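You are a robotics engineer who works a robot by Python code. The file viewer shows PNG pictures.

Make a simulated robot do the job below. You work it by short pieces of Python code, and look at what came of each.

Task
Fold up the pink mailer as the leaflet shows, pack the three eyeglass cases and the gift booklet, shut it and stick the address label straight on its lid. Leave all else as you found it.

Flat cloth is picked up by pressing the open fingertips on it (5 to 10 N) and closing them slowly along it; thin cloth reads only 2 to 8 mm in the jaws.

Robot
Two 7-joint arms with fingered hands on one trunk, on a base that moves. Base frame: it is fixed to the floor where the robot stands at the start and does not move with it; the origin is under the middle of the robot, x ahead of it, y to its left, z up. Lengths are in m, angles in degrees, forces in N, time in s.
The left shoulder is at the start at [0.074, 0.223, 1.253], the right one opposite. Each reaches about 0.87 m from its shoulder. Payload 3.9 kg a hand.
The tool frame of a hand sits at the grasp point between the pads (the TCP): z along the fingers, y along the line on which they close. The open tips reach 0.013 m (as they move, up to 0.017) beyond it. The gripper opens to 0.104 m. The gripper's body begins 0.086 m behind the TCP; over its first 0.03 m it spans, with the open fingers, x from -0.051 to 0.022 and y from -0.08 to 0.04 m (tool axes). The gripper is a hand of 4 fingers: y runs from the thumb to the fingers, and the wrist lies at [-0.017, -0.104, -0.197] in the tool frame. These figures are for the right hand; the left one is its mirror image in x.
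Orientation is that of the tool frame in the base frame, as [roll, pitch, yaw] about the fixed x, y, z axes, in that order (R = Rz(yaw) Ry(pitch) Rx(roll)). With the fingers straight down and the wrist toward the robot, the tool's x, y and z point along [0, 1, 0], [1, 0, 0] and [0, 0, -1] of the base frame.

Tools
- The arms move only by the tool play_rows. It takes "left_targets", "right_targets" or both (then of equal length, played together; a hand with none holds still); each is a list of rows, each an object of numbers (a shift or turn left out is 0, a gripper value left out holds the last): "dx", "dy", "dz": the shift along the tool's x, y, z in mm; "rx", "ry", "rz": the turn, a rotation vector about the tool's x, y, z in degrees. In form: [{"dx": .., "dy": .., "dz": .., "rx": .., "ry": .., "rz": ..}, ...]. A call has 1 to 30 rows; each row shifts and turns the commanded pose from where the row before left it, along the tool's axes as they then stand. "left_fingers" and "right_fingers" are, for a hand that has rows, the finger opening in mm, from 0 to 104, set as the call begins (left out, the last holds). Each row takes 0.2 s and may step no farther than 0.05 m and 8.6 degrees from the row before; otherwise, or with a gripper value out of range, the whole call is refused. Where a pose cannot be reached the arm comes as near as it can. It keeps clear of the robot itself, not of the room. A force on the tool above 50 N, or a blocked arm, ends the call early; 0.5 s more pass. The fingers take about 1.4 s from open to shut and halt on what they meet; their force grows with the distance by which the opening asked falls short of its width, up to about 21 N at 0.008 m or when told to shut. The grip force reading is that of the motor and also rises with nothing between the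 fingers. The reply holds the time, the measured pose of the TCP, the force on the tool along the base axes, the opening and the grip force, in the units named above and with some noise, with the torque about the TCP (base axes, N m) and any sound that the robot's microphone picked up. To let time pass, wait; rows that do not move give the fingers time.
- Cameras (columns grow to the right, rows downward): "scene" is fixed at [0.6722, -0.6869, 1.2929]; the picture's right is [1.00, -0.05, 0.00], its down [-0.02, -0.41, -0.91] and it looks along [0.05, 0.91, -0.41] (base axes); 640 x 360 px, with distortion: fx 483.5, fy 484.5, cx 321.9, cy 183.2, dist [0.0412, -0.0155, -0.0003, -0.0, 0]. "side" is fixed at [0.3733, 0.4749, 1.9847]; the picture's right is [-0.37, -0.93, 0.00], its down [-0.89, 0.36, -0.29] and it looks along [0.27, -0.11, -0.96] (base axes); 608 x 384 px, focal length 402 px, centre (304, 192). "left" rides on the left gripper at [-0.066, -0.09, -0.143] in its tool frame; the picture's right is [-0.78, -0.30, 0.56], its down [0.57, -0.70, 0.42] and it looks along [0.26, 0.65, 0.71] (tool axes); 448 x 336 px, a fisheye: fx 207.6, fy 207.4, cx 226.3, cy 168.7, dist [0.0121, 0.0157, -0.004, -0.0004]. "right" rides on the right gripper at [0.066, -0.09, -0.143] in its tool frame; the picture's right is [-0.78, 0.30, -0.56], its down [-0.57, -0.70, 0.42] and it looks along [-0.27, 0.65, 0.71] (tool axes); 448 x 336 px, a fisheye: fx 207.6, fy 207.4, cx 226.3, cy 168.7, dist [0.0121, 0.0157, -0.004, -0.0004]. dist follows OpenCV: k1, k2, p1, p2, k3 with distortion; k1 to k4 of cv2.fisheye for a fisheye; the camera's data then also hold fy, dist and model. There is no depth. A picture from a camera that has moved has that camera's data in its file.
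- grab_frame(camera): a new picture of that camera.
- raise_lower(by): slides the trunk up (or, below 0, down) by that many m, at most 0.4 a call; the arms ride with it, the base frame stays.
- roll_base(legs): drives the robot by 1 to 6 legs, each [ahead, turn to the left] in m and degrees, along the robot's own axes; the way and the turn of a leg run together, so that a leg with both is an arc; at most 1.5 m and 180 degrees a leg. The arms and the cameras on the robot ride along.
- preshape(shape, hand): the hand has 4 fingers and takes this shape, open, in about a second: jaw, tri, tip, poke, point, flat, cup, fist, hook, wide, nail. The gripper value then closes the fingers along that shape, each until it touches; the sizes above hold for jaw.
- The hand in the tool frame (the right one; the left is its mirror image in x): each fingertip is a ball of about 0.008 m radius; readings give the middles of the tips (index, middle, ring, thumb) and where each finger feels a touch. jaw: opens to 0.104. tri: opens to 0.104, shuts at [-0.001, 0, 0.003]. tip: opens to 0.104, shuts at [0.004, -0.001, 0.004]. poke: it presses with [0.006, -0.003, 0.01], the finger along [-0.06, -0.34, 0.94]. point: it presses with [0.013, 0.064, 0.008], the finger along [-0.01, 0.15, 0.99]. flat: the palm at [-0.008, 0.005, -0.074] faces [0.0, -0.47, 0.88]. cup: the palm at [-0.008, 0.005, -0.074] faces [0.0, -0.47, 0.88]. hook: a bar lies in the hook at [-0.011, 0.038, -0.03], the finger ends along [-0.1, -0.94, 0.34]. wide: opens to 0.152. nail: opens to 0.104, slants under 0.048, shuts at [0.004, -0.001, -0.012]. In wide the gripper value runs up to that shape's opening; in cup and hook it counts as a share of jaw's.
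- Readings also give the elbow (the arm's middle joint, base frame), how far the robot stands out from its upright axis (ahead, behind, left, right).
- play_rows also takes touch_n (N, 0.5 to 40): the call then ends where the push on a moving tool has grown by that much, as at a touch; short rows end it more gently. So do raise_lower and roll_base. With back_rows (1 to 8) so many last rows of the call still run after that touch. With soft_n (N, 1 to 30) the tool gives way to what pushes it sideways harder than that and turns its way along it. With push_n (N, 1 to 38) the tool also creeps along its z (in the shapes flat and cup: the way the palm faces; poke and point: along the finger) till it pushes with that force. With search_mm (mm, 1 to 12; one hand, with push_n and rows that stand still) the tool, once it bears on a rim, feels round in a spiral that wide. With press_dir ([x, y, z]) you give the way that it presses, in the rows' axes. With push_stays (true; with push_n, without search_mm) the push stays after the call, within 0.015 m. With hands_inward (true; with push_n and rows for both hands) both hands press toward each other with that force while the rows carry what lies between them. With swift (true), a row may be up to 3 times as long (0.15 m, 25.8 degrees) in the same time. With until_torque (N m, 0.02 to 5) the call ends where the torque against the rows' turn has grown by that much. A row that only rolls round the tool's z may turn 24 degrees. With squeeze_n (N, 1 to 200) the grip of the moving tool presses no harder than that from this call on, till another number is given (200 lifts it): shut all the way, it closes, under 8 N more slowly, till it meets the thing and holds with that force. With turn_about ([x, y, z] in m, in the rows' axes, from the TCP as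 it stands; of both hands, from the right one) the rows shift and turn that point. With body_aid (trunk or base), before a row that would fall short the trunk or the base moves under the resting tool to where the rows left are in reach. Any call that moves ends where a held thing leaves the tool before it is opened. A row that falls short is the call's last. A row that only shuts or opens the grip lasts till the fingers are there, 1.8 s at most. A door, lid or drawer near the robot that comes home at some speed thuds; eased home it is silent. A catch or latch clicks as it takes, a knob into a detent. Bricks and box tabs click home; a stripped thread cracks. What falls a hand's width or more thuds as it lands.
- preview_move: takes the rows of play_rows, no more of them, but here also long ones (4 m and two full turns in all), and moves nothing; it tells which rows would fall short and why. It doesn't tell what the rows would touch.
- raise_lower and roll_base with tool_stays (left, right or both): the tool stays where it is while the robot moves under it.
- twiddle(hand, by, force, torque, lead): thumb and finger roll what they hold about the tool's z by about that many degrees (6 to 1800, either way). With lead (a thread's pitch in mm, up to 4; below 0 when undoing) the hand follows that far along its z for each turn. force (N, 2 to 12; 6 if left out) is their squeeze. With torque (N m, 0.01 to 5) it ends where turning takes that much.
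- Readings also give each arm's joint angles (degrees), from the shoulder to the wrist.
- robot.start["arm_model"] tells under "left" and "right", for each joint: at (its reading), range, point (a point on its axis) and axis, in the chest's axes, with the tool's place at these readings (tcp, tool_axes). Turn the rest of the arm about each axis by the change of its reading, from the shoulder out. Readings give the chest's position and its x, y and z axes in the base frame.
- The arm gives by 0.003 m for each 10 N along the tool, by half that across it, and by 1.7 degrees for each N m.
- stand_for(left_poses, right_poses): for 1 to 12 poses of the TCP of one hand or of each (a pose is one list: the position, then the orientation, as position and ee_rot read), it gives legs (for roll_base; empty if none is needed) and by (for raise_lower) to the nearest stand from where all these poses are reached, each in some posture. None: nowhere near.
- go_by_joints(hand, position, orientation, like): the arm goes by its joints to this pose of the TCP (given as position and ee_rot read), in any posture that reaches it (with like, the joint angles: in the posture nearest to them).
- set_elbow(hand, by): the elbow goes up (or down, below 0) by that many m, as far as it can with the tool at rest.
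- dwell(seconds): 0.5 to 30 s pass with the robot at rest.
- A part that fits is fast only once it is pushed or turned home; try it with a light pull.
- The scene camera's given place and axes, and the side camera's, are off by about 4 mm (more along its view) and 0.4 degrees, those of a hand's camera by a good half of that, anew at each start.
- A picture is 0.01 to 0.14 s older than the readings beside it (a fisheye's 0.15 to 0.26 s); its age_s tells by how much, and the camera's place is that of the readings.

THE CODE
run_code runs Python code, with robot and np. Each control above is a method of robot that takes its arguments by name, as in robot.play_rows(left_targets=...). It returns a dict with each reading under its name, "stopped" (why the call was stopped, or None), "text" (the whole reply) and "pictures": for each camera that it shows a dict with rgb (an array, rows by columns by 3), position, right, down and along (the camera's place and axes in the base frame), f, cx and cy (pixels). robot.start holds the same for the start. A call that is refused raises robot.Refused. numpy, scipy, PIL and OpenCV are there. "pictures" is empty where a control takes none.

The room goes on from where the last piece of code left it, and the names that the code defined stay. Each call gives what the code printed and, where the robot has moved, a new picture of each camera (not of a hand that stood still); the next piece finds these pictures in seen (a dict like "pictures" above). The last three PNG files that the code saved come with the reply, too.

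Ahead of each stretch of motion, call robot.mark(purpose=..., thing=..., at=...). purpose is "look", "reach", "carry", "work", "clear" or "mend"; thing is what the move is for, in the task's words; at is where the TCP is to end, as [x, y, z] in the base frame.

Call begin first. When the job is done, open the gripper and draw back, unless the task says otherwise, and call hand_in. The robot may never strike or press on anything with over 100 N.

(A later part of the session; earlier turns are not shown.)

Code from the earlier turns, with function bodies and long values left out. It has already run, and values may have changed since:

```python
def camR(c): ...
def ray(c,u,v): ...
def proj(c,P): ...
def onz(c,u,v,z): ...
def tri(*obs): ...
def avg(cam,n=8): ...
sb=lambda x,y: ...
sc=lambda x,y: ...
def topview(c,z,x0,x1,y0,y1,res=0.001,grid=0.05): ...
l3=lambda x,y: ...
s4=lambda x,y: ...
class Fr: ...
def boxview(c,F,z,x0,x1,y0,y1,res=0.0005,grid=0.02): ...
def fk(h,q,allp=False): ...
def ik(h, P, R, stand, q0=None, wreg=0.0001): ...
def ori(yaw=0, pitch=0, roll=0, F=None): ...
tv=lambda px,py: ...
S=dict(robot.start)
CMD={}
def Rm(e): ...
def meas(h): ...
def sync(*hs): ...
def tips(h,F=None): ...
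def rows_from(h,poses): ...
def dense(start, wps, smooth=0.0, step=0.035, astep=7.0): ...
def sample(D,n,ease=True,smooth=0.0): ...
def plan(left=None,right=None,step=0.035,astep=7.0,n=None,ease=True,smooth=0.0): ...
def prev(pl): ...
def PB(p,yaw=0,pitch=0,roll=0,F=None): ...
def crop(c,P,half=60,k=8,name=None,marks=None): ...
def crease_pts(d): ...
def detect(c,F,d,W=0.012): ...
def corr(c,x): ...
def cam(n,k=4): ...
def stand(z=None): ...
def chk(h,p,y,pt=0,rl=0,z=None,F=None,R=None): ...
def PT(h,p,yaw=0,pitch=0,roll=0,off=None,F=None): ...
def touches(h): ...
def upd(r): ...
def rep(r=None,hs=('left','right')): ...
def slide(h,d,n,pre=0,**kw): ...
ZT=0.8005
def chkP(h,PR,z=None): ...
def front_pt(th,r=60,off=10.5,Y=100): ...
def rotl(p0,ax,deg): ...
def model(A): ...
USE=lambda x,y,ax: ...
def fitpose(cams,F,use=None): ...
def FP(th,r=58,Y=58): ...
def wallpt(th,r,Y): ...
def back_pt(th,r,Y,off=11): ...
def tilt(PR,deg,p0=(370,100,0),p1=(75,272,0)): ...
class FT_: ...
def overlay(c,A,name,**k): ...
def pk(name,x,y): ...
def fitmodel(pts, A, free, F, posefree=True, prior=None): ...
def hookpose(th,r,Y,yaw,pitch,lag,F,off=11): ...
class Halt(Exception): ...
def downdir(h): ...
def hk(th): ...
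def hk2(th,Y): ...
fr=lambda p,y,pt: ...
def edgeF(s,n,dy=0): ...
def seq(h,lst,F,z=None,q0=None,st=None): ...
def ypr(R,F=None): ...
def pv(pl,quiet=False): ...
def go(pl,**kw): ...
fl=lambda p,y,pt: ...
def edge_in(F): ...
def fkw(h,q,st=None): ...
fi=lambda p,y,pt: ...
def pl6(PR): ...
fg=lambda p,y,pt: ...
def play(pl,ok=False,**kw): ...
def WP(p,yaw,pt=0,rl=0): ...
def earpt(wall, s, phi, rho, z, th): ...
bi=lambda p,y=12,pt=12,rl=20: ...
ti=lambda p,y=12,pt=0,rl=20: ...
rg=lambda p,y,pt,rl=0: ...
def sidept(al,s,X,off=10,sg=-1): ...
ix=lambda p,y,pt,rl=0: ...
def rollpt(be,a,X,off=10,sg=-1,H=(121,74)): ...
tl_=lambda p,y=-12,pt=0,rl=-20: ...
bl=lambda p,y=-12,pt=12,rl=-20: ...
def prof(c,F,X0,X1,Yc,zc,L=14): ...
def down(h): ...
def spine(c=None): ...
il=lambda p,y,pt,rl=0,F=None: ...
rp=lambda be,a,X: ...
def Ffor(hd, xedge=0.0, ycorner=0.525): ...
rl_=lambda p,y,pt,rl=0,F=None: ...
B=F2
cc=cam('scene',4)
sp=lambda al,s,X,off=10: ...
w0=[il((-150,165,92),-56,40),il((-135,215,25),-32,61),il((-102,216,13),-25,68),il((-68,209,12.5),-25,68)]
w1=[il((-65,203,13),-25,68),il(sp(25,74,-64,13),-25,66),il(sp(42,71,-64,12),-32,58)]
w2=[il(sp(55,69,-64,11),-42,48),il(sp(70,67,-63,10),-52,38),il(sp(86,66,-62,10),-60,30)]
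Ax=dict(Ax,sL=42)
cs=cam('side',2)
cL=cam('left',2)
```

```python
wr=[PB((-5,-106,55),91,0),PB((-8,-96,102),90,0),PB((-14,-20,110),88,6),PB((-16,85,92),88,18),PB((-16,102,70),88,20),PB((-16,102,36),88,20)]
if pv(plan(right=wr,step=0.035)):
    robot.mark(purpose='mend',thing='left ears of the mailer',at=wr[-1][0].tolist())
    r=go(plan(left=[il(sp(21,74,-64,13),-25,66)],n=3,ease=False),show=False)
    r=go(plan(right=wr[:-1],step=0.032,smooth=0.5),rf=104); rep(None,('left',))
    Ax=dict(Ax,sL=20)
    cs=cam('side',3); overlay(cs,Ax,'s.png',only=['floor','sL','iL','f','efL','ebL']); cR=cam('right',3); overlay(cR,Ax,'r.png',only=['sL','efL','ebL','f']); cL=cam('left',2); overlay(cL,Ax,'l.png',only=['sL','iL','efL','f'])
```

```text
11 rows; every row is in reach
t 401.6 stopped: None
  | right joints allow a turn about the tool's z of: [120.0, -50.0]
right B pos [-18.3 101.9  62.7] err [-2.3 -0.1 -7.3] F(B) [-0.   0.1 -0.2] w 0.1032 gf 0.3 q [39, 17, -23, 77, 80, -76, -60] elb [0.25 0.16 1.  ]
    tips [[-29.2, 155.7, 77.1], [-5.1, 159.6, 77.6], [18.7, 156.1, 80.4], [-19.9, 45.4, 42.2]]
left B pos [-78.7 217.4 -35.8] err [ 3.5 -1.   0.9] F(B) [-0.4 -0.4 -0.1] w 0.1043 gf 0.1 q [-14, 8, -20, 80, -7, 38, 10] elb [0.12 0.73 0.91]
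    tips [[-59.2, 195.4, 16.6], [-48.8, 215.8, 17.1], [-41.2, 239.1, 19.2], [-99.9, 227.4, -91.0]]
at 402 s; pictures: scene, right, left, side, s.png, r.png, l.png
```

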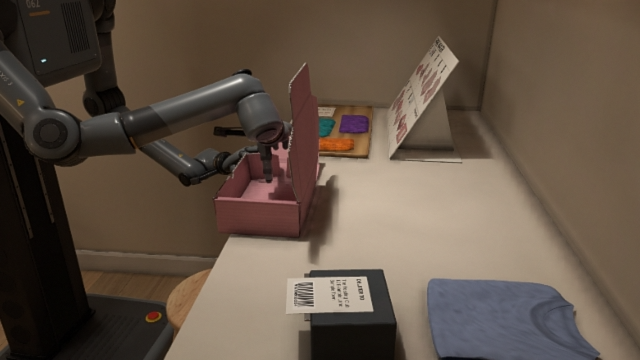

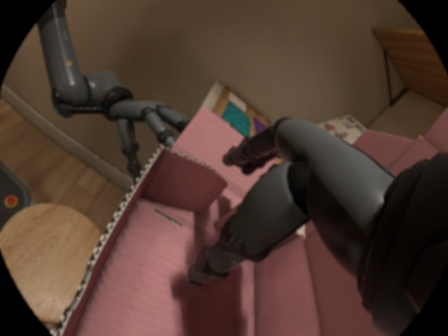

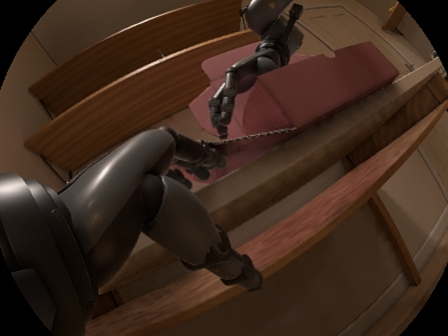

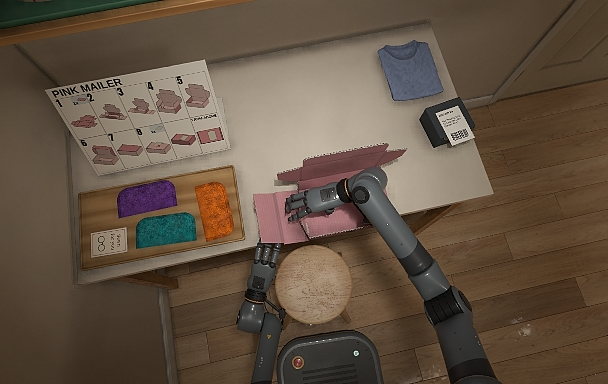

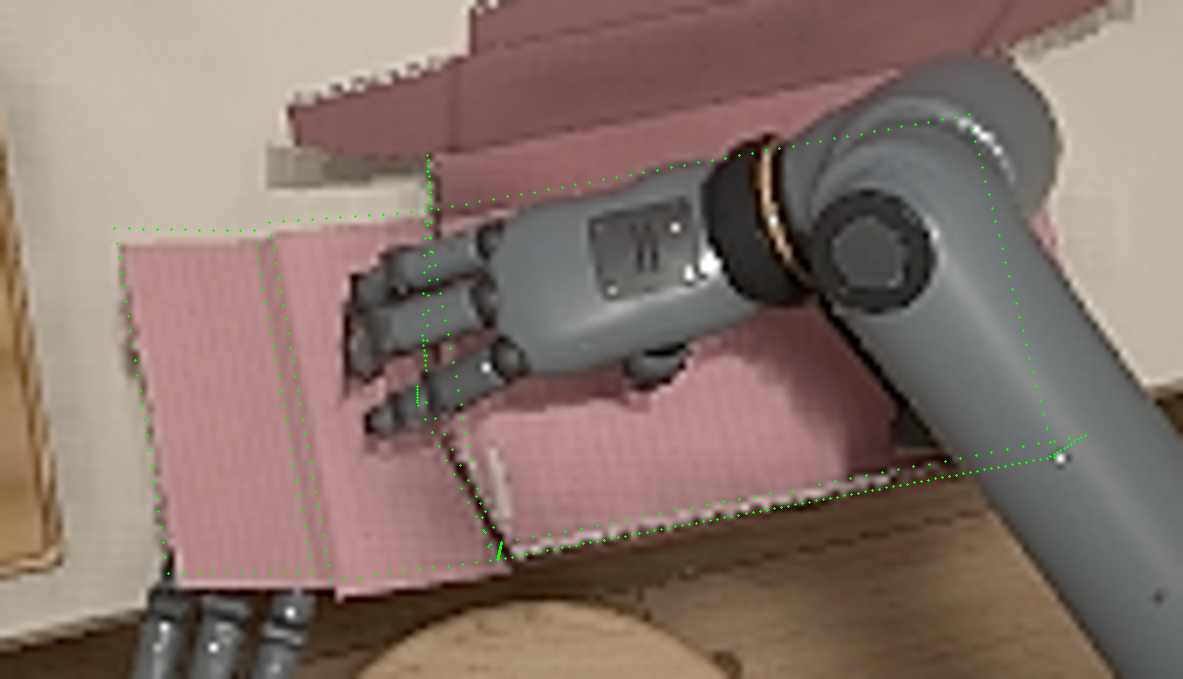

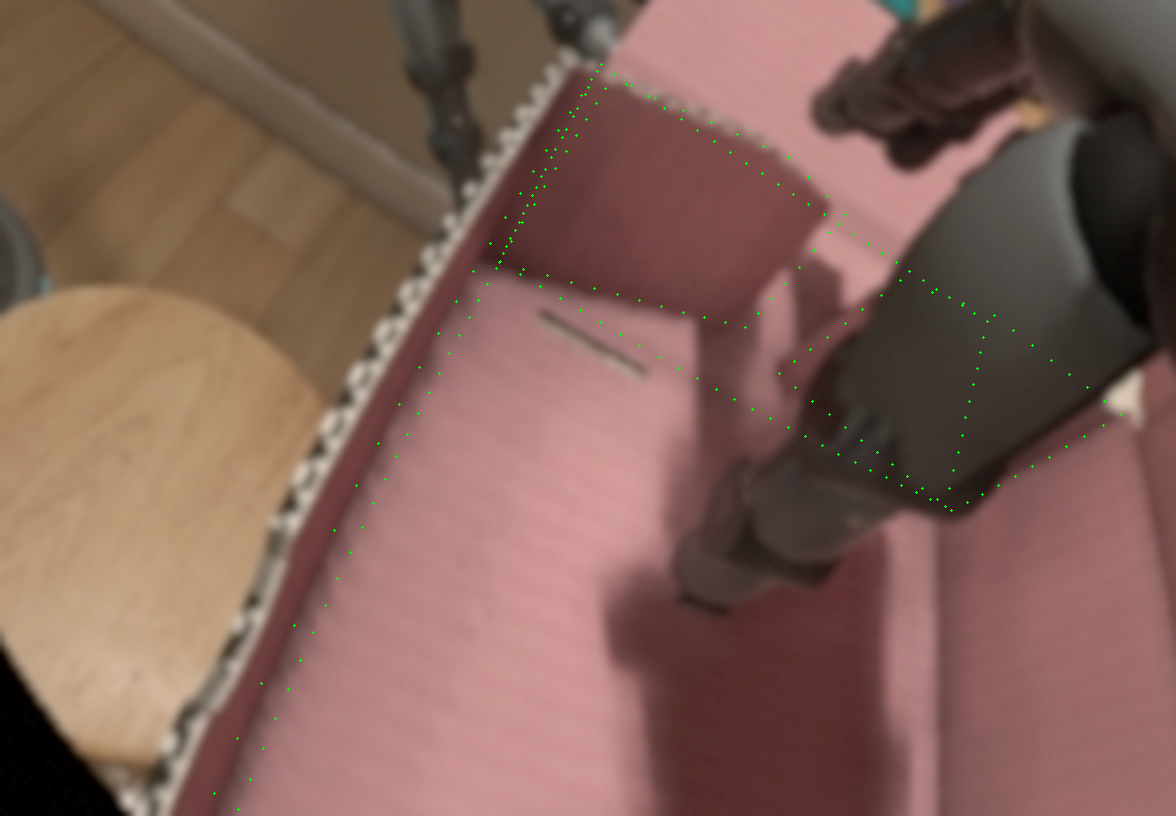

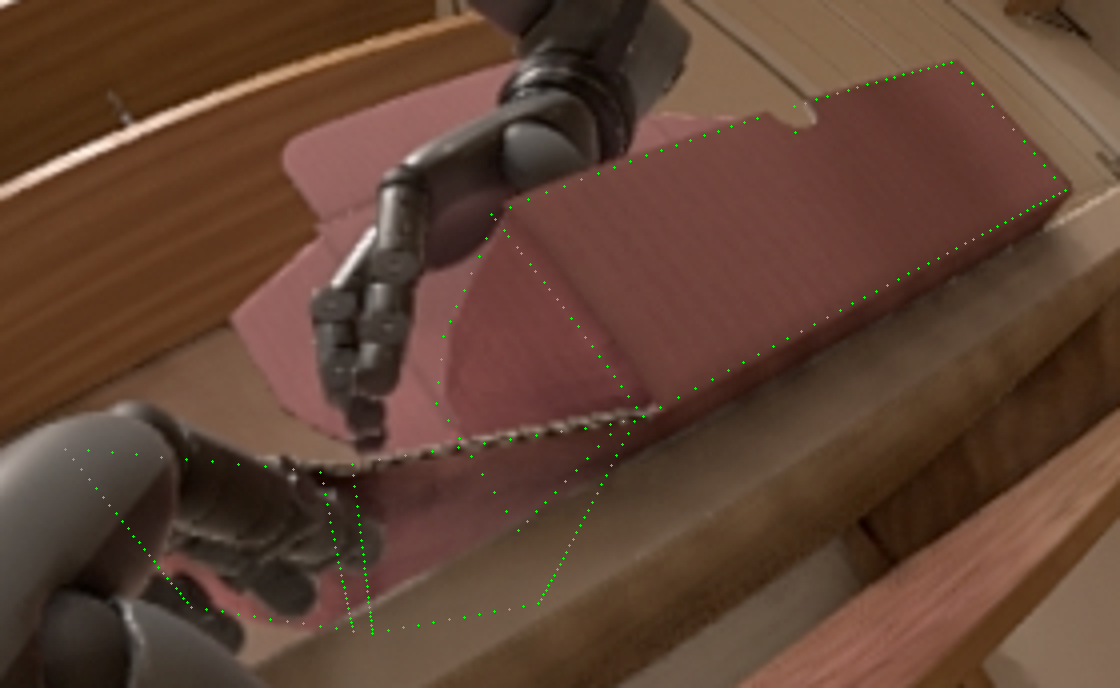

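```python
B=Fr(*B.w(np.array([-0.004,-0.003,0]))[:2],B.yaw,ZT); sync()
r=go(plan(right=[PB((-18,104,35),88,20)],n=3,ease=False),show=False)
r=play({'right':[CMD['right']]*3},push_n=8,press_dir=down('right'))
P,R=CMD['right']
robot.mark(purpose='work',thing='left ears of the mailer',at=(P-R[:,1]*0.024).tolist())
r=go(plan(right=[(P-R[:,1]*0.024,R)],n=3,ease=False),rf=56,hold=1)
cR=cam('right',2); overlay(cR,dict(Ax,efL=110,ebL=110),'r.png',only=['sL','efL','ebL','f']); cL=cam('left',2); overlay(cL,dict(Ax,efL=110,ebL=110),'l.png',only=['sL','iL','efL','f'])
```

```text
t 403.4 stopped: None
  | left_mean force: [0.09, 0.21, -0.2]
  | left_touch: [[-0.0174, 0.0643, 0.004], -, -, -]
  | right_mean force: [0.04, 0.44, 5.26]
  | right_touch: [-, -, -, [0.0036, -0.0693, 0.0071]]
  | right joints allow a turn about the tool's z of: [100.0, -50.0]
right B pos [-18.5 102.4  32.3] err [0. 0. 0.] F(B) [0.1 0.4 9.2] w 0.1046 gf 0.0 q [37, 16, -23, 74, 80, -74, -65] elb [0.25 0.17 0.99]
    tips [[-28.9, 158.7, 48.5], [-5.4, 159.8, 48.1], [18.4, 156.3, 51.1], [-19.9, 46.1, 11.0]]
    touch(B) right [None, None, None, [-24.1, 39.6, 2.5]]
t 405.3 stopped: stopped in row 4 (right hand): the held thing left the tool; the commanded pose is now the measured one
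  | right_touch: [-, -, -, [0.0049, -0.0341, 0.0126]]
  | right joints allow a turn about the tool's z of: [100.0, -50.0]
  | stopped in row 4 (right hand): the held thing left the tool; the commanded pose is now the measured one
right B pos [-19.1  84.3  25.1] err [0. 0. 0.] F(B) [-0.5  3.1  9.3] w 0.0509 gf 0.0 q [36, 18, -22, 74, 82, -75, -67] elb [0.24 0.15 0.99]
    tips [[-28.4, 121.2, 34.1], [-7.1, 119.7, 34.1], [14.3, 116.0, 36.7], [-20.4, 56.9, 13.3]]
    touch(B) right [None, None, None, [-24.9, 56.8, 1.5]]
Traceback (most recent call last):
  File "code163", line 6, in <module>
    r=go(plan(right=[(P-R[:,1]*0.024,R)],n=3,ease=False),rf=56,hold=1)
  File "code80", line 15, in go
    return play(pl,**kw)
  File "code93", line 8, in play
    raise Halt(r['stopped'] or 'short')
Halt: stopped in row 4 (right hand): the held thing left the tool; the commanded pose is now the measured one
at 405 s; pictures: scene, right, side
```

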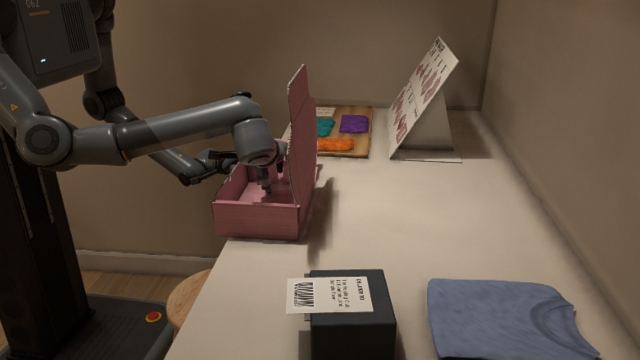

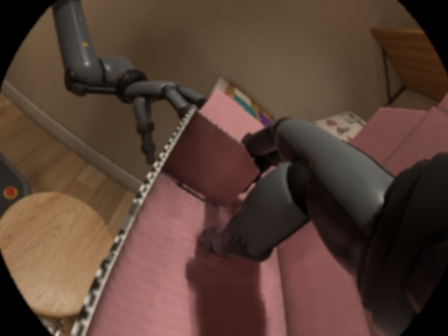

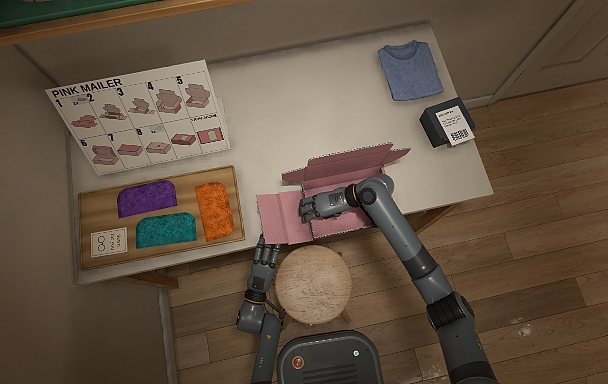

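```python
Ax=dict(Ax,efL=105,ebL=105,sL=17)
cs=cam('side',3); cc=cam('scene',3); cL=cam('left',3)
overlay(cs,Ax,'s.png',only=['floor','sL','iL','f','sR','b']); overlay(cc,Ax,'c.png',only=['floor','f','sR','b']); overlay(cL,Ax,'l.png',only=['sL','iL','efL','f'])
```

```text
at 406 s; pictures: s.png, c.png, l.png
```

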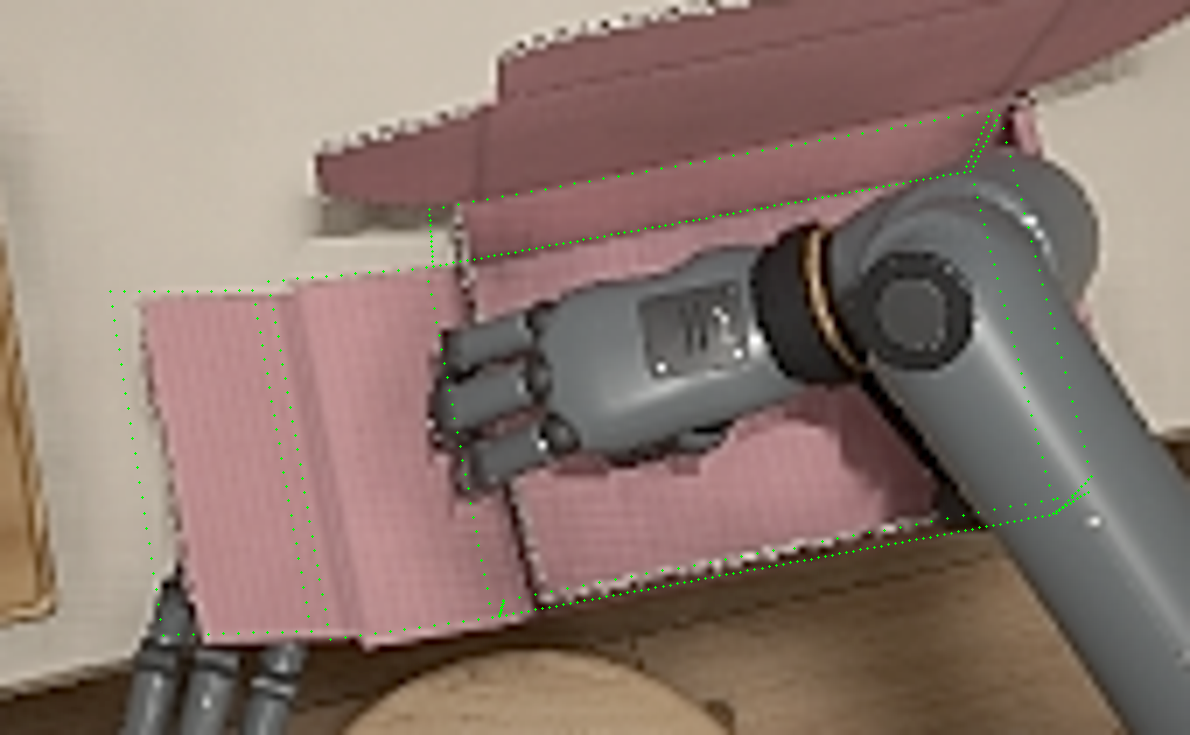

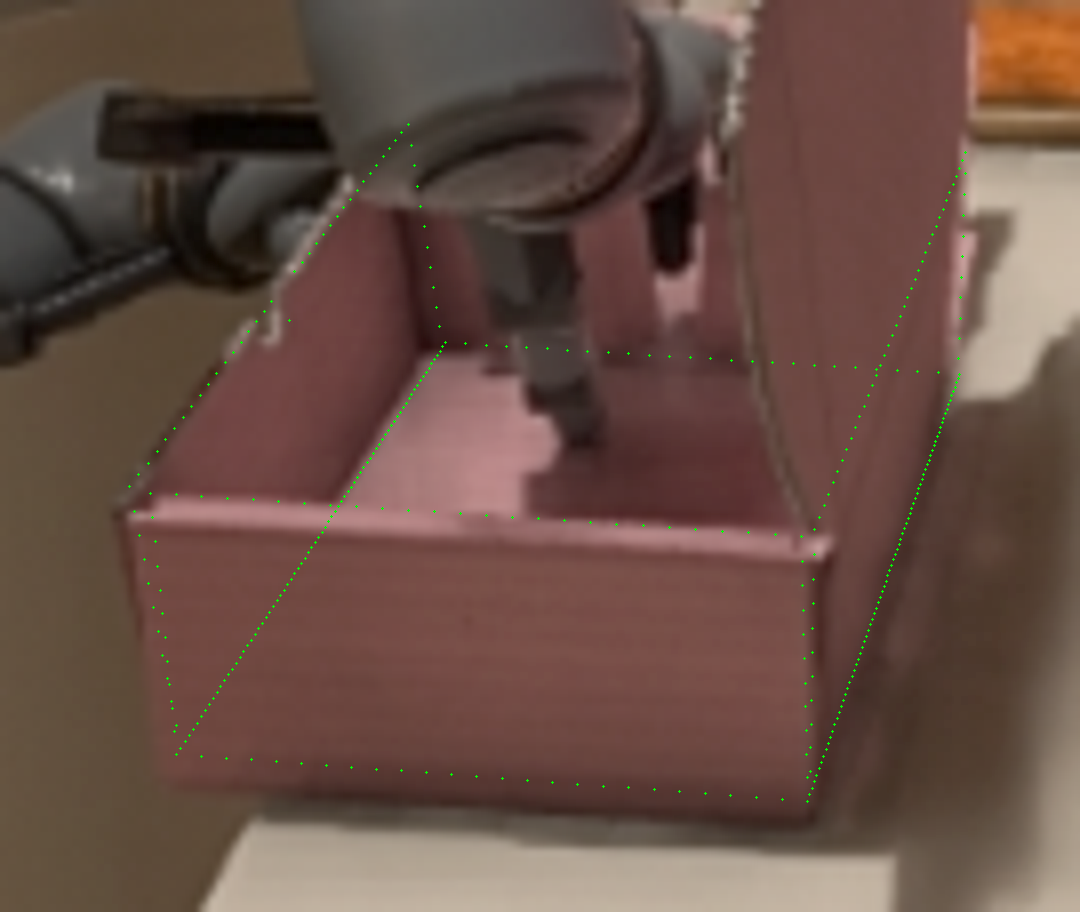

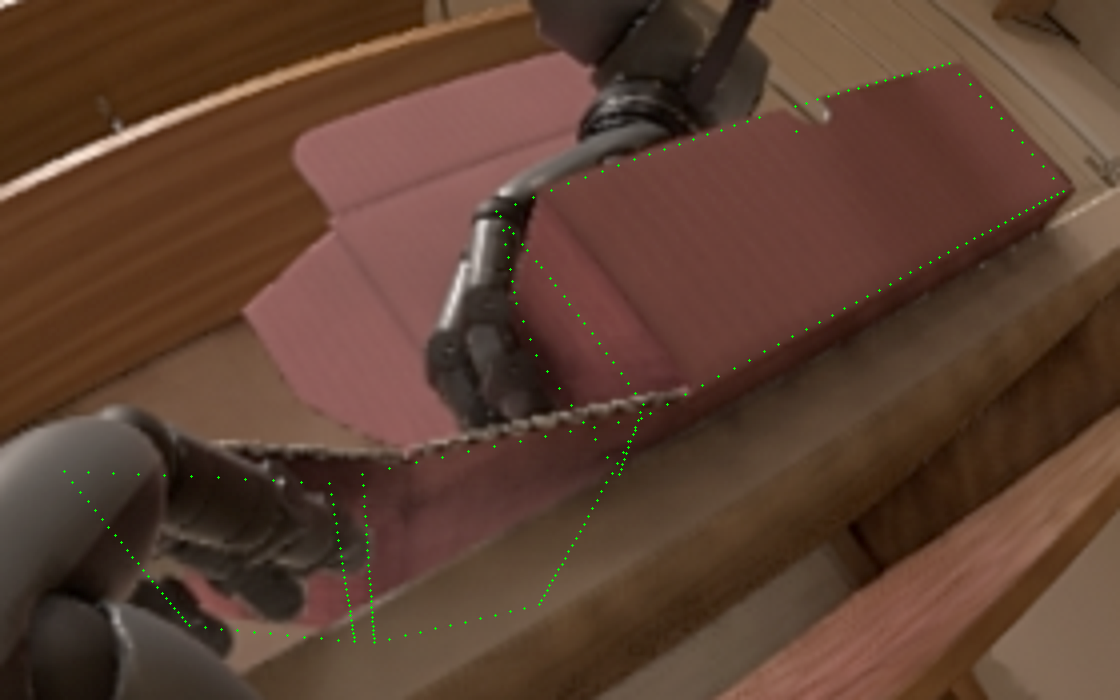

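```python
pts=[('floor',3,pk('s.png',530,615)),('iL',3,pk('s.png',206,642)),('iL',2,pk('s.png',143,300)),('sL',3,pk('s.png',366,650)),('sL',2,pk('s.png',297,283)),('floor',0,pk('c.png',163,787)),('floor',1,pk('c.png',812,825)),('floor',3,pk('l.png',686,390)),('floor',0,pk('l.png',1072,188)),('f',2,pk('l.png',533,193)),('f',6,pk('l.png',957,64))]
A2,F2=fitmodel(pts,Ax,['f','sL','pL'],B); B=F2; Ax=A2; sync(); rep()
y_,p_,r_=ypr(meas('right')[1]); tt=tips('right',B)[3]*1000; offt=np.array(S['right_fingertips'][3])
wr=[PT('right',tt+[0,-2,-2.5],y_,p_+13,r_,offt)]
w1=[il(sp(24,76,-62,13),-25,66),il(sp(42,72,-63,12),-32,58),il(sp(56,69,-63,11),-42,48),il(sp(70,67,-62,10),-52,38)]
pl=plan(left=w1,step=0.011,astep=5,ease=False); n=len(pl['left'])
pr=plan(right=wr,n=3,ease=False)['right']; pl['right']=pr+[pr[-1]]*(n-3)
robot.mark(purpose='work',thing='left side wall of the mailer',at=w1[-1][0].tolist())
r=go(pl,hold=1)
Ax=dict(Ax,sL=68,efL=105,ebL=105)
cs=cam('side',2); overlay(cs,Ax,'s.png',only=['floor','sL','iL','f','b']); cL=cam('left',2); overlay(cL,Ax,'l.png',only=['sL','iL','efL','f'])
```

```text
pose [ 0.615   0.2445 -9.7977] {'f': 86.9, 'b': 88.0, 'lid': 8.0, 'ebL': 105.0, 'ebR': 90.0, 'efL': 105.0, 'efR': 90.0, 'sR': 90.0, 'pR': 90.0, 'iR': 90.0, 'sL': 19.1, 'pL': 9.6, 'iL': 9.0} res [0.6 0.7 0.1 0.  0.1 0.3 0.1 0.9 0.3 0.5 0.6 0.4 0.2 0.2 0.3 0.  0.8 0.3
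 0.8 0.  0.6 0.8]
left B pos [-69.8 235.1 -35.6] err [0. 0. 0.] F(B) [-0.1  0.5 -0.6] w 0.1043 gf 0.1 q [-14, 8, -20, 80, -7, 38, 10] elb [0.12 0.73 0.91]
    tips [[-50.8, 212.6, 16.8], [-40.0, 232.8, 17.3], [-31.9, 255.9, 19.4], [-90.8, 245.5, -90.8]]
right B pos [-16.2  96.5  25.1] err [0. 0. 0.] F(B) [-0.4  3.1  9.3] w 0.0509 gf 0.0 q [36, 18, -22, 74, 82, -75, -67] elb [0.24 0.15 0.99]
    tips [[-24.6, 133.6, 34.1], [-3.4, 131.7, 34.1], [17.9, 127.4, 36.7], [-18.2, 69.2, 13.3]]
    touch(B) right [None, None, None, [-22.7, 69.2, 1.5]]
t 408.6 stopped: None
  | left_touch: [[-0.018, 0.0673, 0.0056], -, -, -]
  | right_touch: [[0.014, 0.0343, -0.0248], -, -, [0.0047, -0.0365, 0.0104]]
  | left joints allow a turn about the tool's z of: [280.0, -80.0]
  | right joints allow a turn about the tool's z of: [110.0, -40.0]
left B pos [-82.  201.1  31.5] err [-0.3  1.1  4.9] F(B) [-0.8  4.7  6.8] w 0.105 gf 0.1 q [5, 52, -45, 106, -6, 7, 45] elb [0.25 0.89 1.  ]
    tips [[-61.4, 155.5, 68.7], [-43.4, 170.0, 66.6], [-25.3, 186.3, 69.7], [-110.0, 236.9, -7.6]]
right B pos [-17.1  87.7  31.1] err [-0.7 -3.5  2.6] F(B) [ 2.6  0.9 10. ] w 0.0605 gf 0.0 q [34, 16, -14, 68, 92, -77, -78] elb [0.24 0.16 0.98]
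    tips [[-25.1, 120.4, 47.1], [-4.6, 120.0, 47.6], [17.0, 116.0, 50.5], [-18.7, 58.2, 11.9]]
    touch(B) left [[-61.8, 146.3, 69.9], None, None, None]
    touch(B) right [[-30.4, 104.0, 70.4], None, None, [-23.1, 62.8, 2.6]]
at 409 s; pictures: scene, right, left, side, s.png, l.png
```

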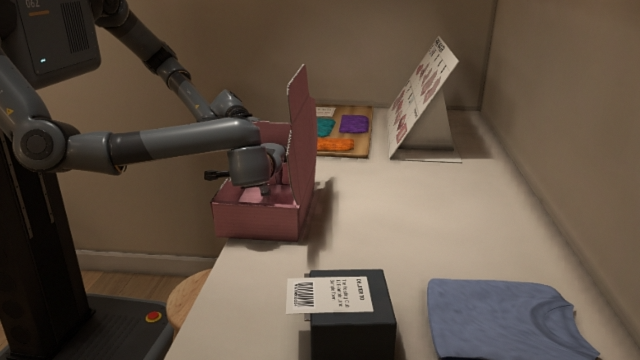

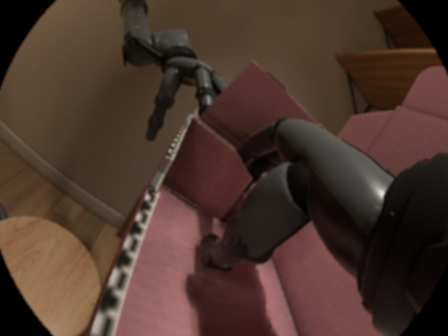

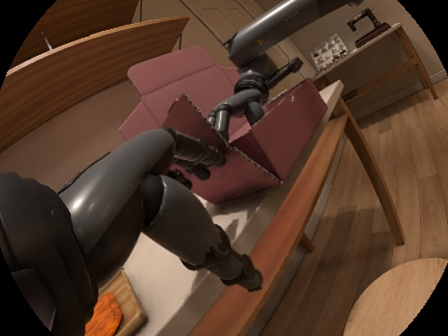

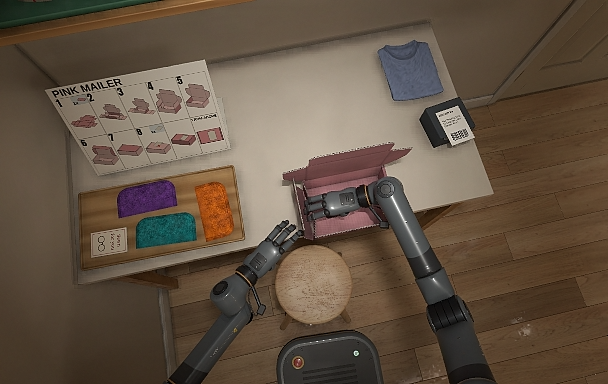

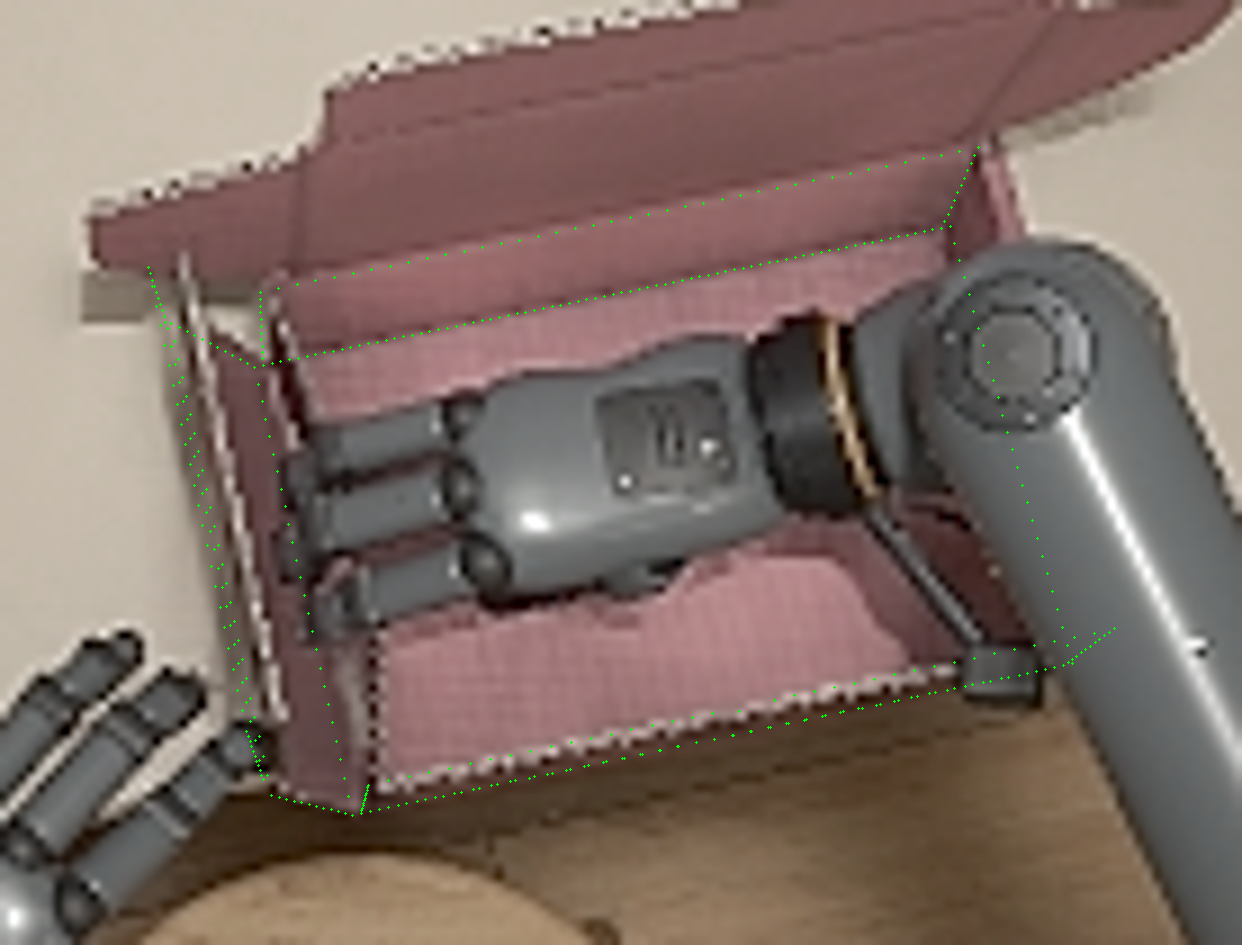

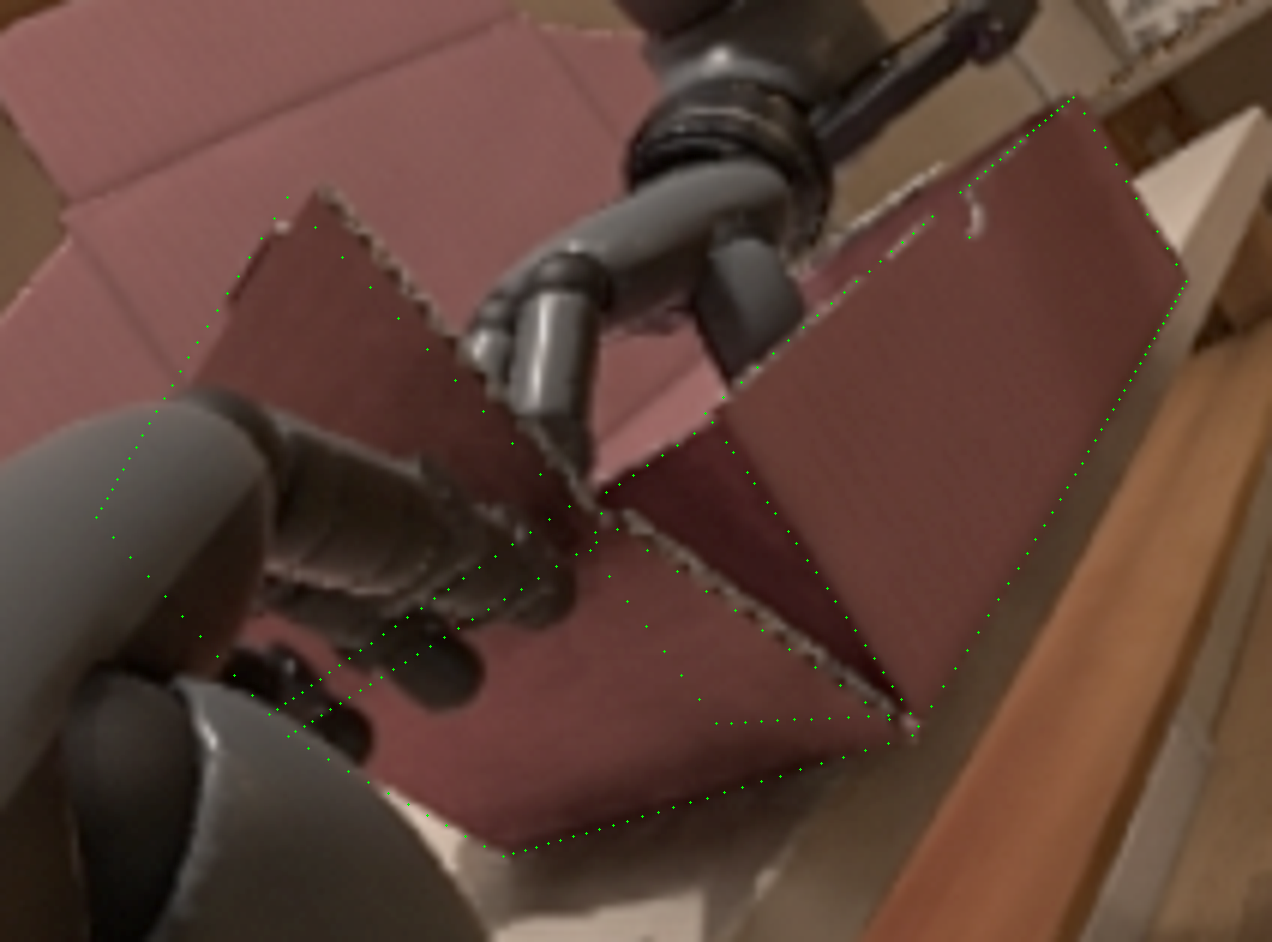

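```python
P,R=CMD['right']
wr=[(P+B.R@np.array([0,0.002,0.047]),R),PB((-12,30,85),76,22),PB((-2,-42,55),55,3),PB((0,-45,19),52,0)]
pl=plan(right=wr,step=0.028,smooth=0.4)
robot.mark(purpose='work',thing='hold the floor of the mailer',at=wr[-1][0].tolist())
if pv(pl):
    r=play({'right':pl['right'][:3]},rf=64,show=False,ok=True); print(r['stopped'])
    r=play({'right':pl['right'][3:]},rf=0,ok=True)
    r=play({'right':[CMD['right']]*4},push_n=16); rep(None,('left',))
    Ax=dict(Ax,sL=71,efL=85,ebL=85)
    cs=cam('side',2); overlay(cs,Ax,'s.png',only=['floor','sL','iL','f','b']); cL=cam('left',2); overlay(cL,Ax,'l.png',only=['sL','iL','efL','f'])
```

```text
11 rows; every row is in reach
None
t 412.6 stopped: None
  | right joints allow a turn about the tool's z of: [180.0, -70.0]
right B pos [  2.2 -46.7  15.4] err [ 2.2 -1.7 -3.6] F(B) [ 0.1 -0.3  0.2] w 0.0001 gf 21.1 q [28, 29, -23, 89, 55, -69, -29] elb [0.19 0.1  0.98]
    tips [[-1.1, -39.4, 11.2], [13.0, -50.8, 12.8], [27.5, -62.8, 15.9], [-2.0, -52.1, 13.0]]
t 413.6 stopped: None
  | left_mean force: [-0.25, 0.31, -0.35]
  | left_touch: [[-0.0173, 0.0657, 0.0066], -, -, -]
  | right_mean force: [0.21, -0.42, 10.85]
  | right_touch: [[0.0069, 0.0017, 0.0084], -, -, -]
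  | right joints allow a turn about the tool's z of: [180.0, -70.0]
right B pos [  1.6 -47.2  14.6] err [0. 0. 0.] F(B) [-1.4 -0.9 16.2] w 0.0001 gf 21.2 q [28, 29, -23, 88, 55, -68, -30] elb [0.19 0.1  0.98]
    tips [[-1.9, -40.7, 11.4], [11.5, -52.8, 11.2], [26.8, -63.4, 15.2], [0.0, -51.0, 12.8]]
    touch(B) right [[-2.7, -41.6, 6.2], None, None, None]
left B pos [-80.7 199.6  27.5] err [ 1.  -0.4  0.9] F(B) [-0.5  0.5 -0.6] w 0.104 gf 0.1 q [6, 52, -46, 105, -6, 6, 46] elb [0.26 0.89 1.01]
    tips [[-60.1, 154.4, 60.4], [-41.8, 167.8, 61.6], [-23.7, 184.1, 64.9], [-109.2, 236.2, -10.6]]
    touch(B) left [[-60.0, 145.0, 62.9], None, None, None]
at 414 s; pictures: scene, right, left, side, s.png, l.png
```

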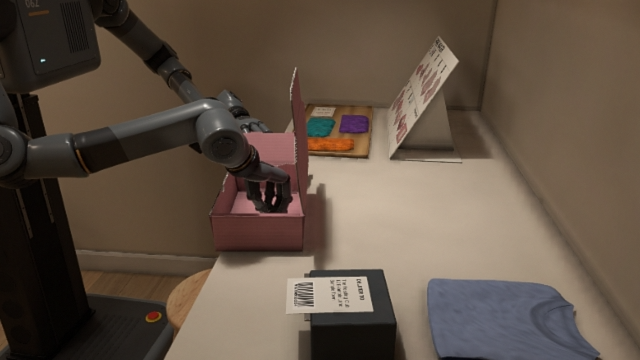

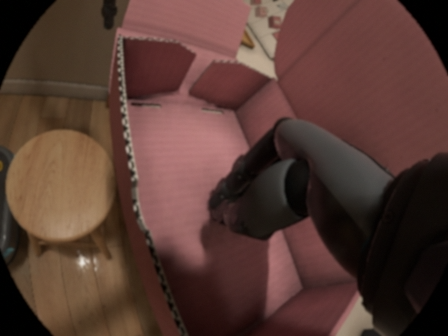

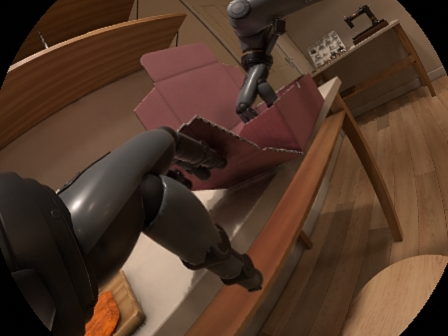

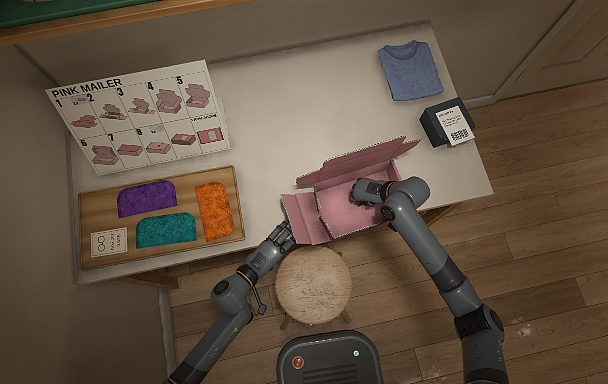

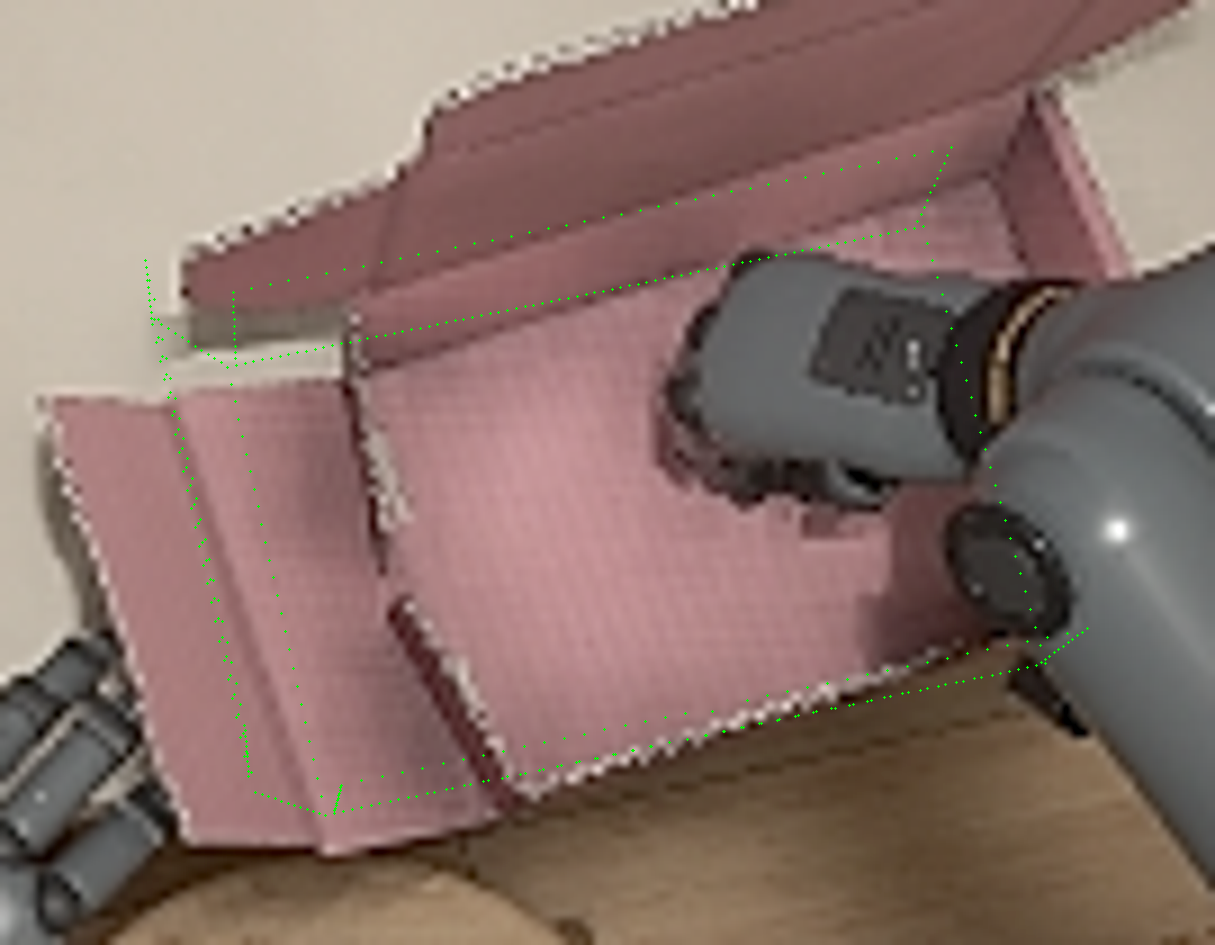

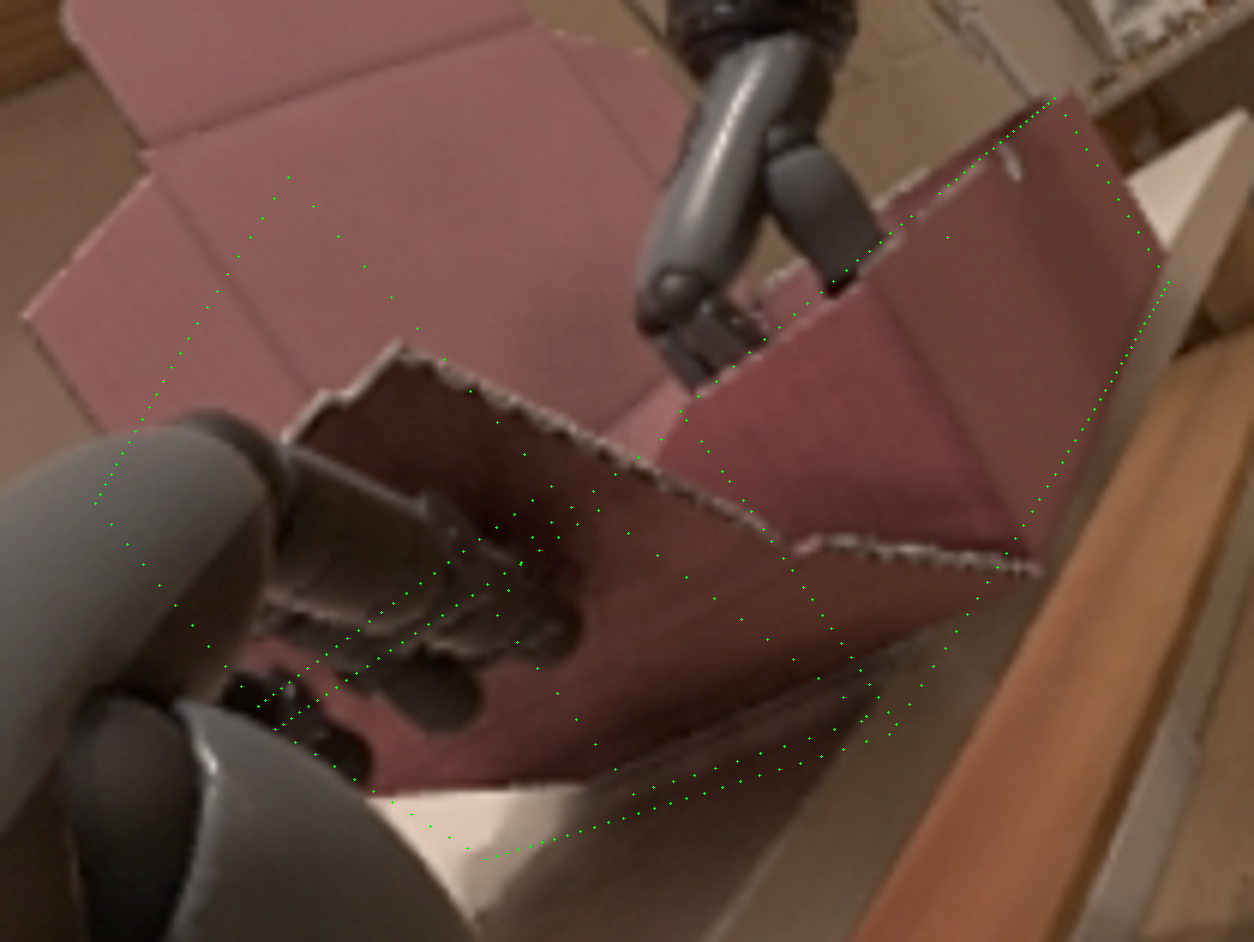

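```python
cc=cam('scene',3); cR=cam('right',3)
pts=[('floor',3,pk('s.png',505,815)),('iL',3,pk('s.png',192,842)),('iL',2,pk('s.png',45,400)),('sL',3,pk('s.png',328,857)),('sL',2,pk('s.png',183,393)),('floor',2,pk('s.png',345,380)),('sR',2,pk('s.png',1055,90)),('floor',3,pk('l.png',1040,572)),('floor',0,pk('l.png',1166,258)),('f',2,pk('l.png',868,275)),('f',6,pk('l.png',1072,92)),('iL',3,pk('l.png',402,347)),('sL',3,pk('l.png',815,542)),('sL',2,pk('l.png',385,797))]
A2,F2=fitmodel(pts[:-1],dict(Ax,sL=31),['f','sL','pL','rx','dz'],Fr(*B.w(np.array([0,-0.05,0]))[:2],B.yaw+6,ZT)); B=F2; Ax=A2; rep()
print([round(edge_in(B)(y)) for y in (-123,0,123,256,277,340)])
Ax=dict(Ax,efL=80,ebL=85)
overlay(cs,Ax,'s.png',only=['floor','sL','iL','f','b','efL','ebL']); overlay(cR,Ax,'r.png',only=['sL','efL','ebL']); overlay(cc,Ax,'c.png',only=['floor','f','sR','b','iL'])
```

```text
pose [ 0.6091  0.2001 -3.5365] {'f': 84.4, 'b': 88.0, 'lid': 8.0, 'ebL': 85.0, 'ebR': 90.0, 'efL': 85.0, 'efR': 90.0, 'sR': 90.0, 'pR': 90.0, 'iR': 90.0, 'sL': 36.5, 'pL': 11.4, 'iL': 9.0, 'rx': 0.2, 'dz': -2.3} res [1.4 0.  0.3 0.4 0.  0.5 0.1 1.  0.7 0.2 0.5 0.1 0.2 0.5 1.2 0.  0.3 0.2
 0.2 0.2 0.  0.2 0.6 0.2 0.8 0.4]
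left B pos [-55.3 251.9  27.5] err [ 0.9 -0.5  0.9] F(B) [-0.4  0.6 -0.6] w 0.104 gf 0.1 q [6, 52, -46, 105, -6, 6, 46] elb [0.26 0.89 1.01]
    tips [[-39.7, 204.7, 60.4], [-20.1, 216.1, 61.6], [-0.3, 230.2, 64.9], [-79.6, 291.3, -10.6]]
right B pos [-0.4 -2.4 14.6] err [0. 0. 0.] F(B) [-1.5 -0.8 16.2] w 0.0001 gf 21.2 q [28, 29, -23, 88, 55, -68, -30] elb [0.19 0.1  0.98]
    tips [[-3.2, 4.5, 11.4], [8.8, -9.0, 11.2], [22.9, -21.2, 15.2], [-2.4, -6.1, 12.8]]
    touch(B) left [[-40.7, 195.4, 62.9], None, None, None]
    touch(B) right [[-4.1, 3.6, 6.2], None, None, None]
[-70, -59, -47, -35, -33, -27]
at 414 s; pictures: s.png, r.png, c.png
```

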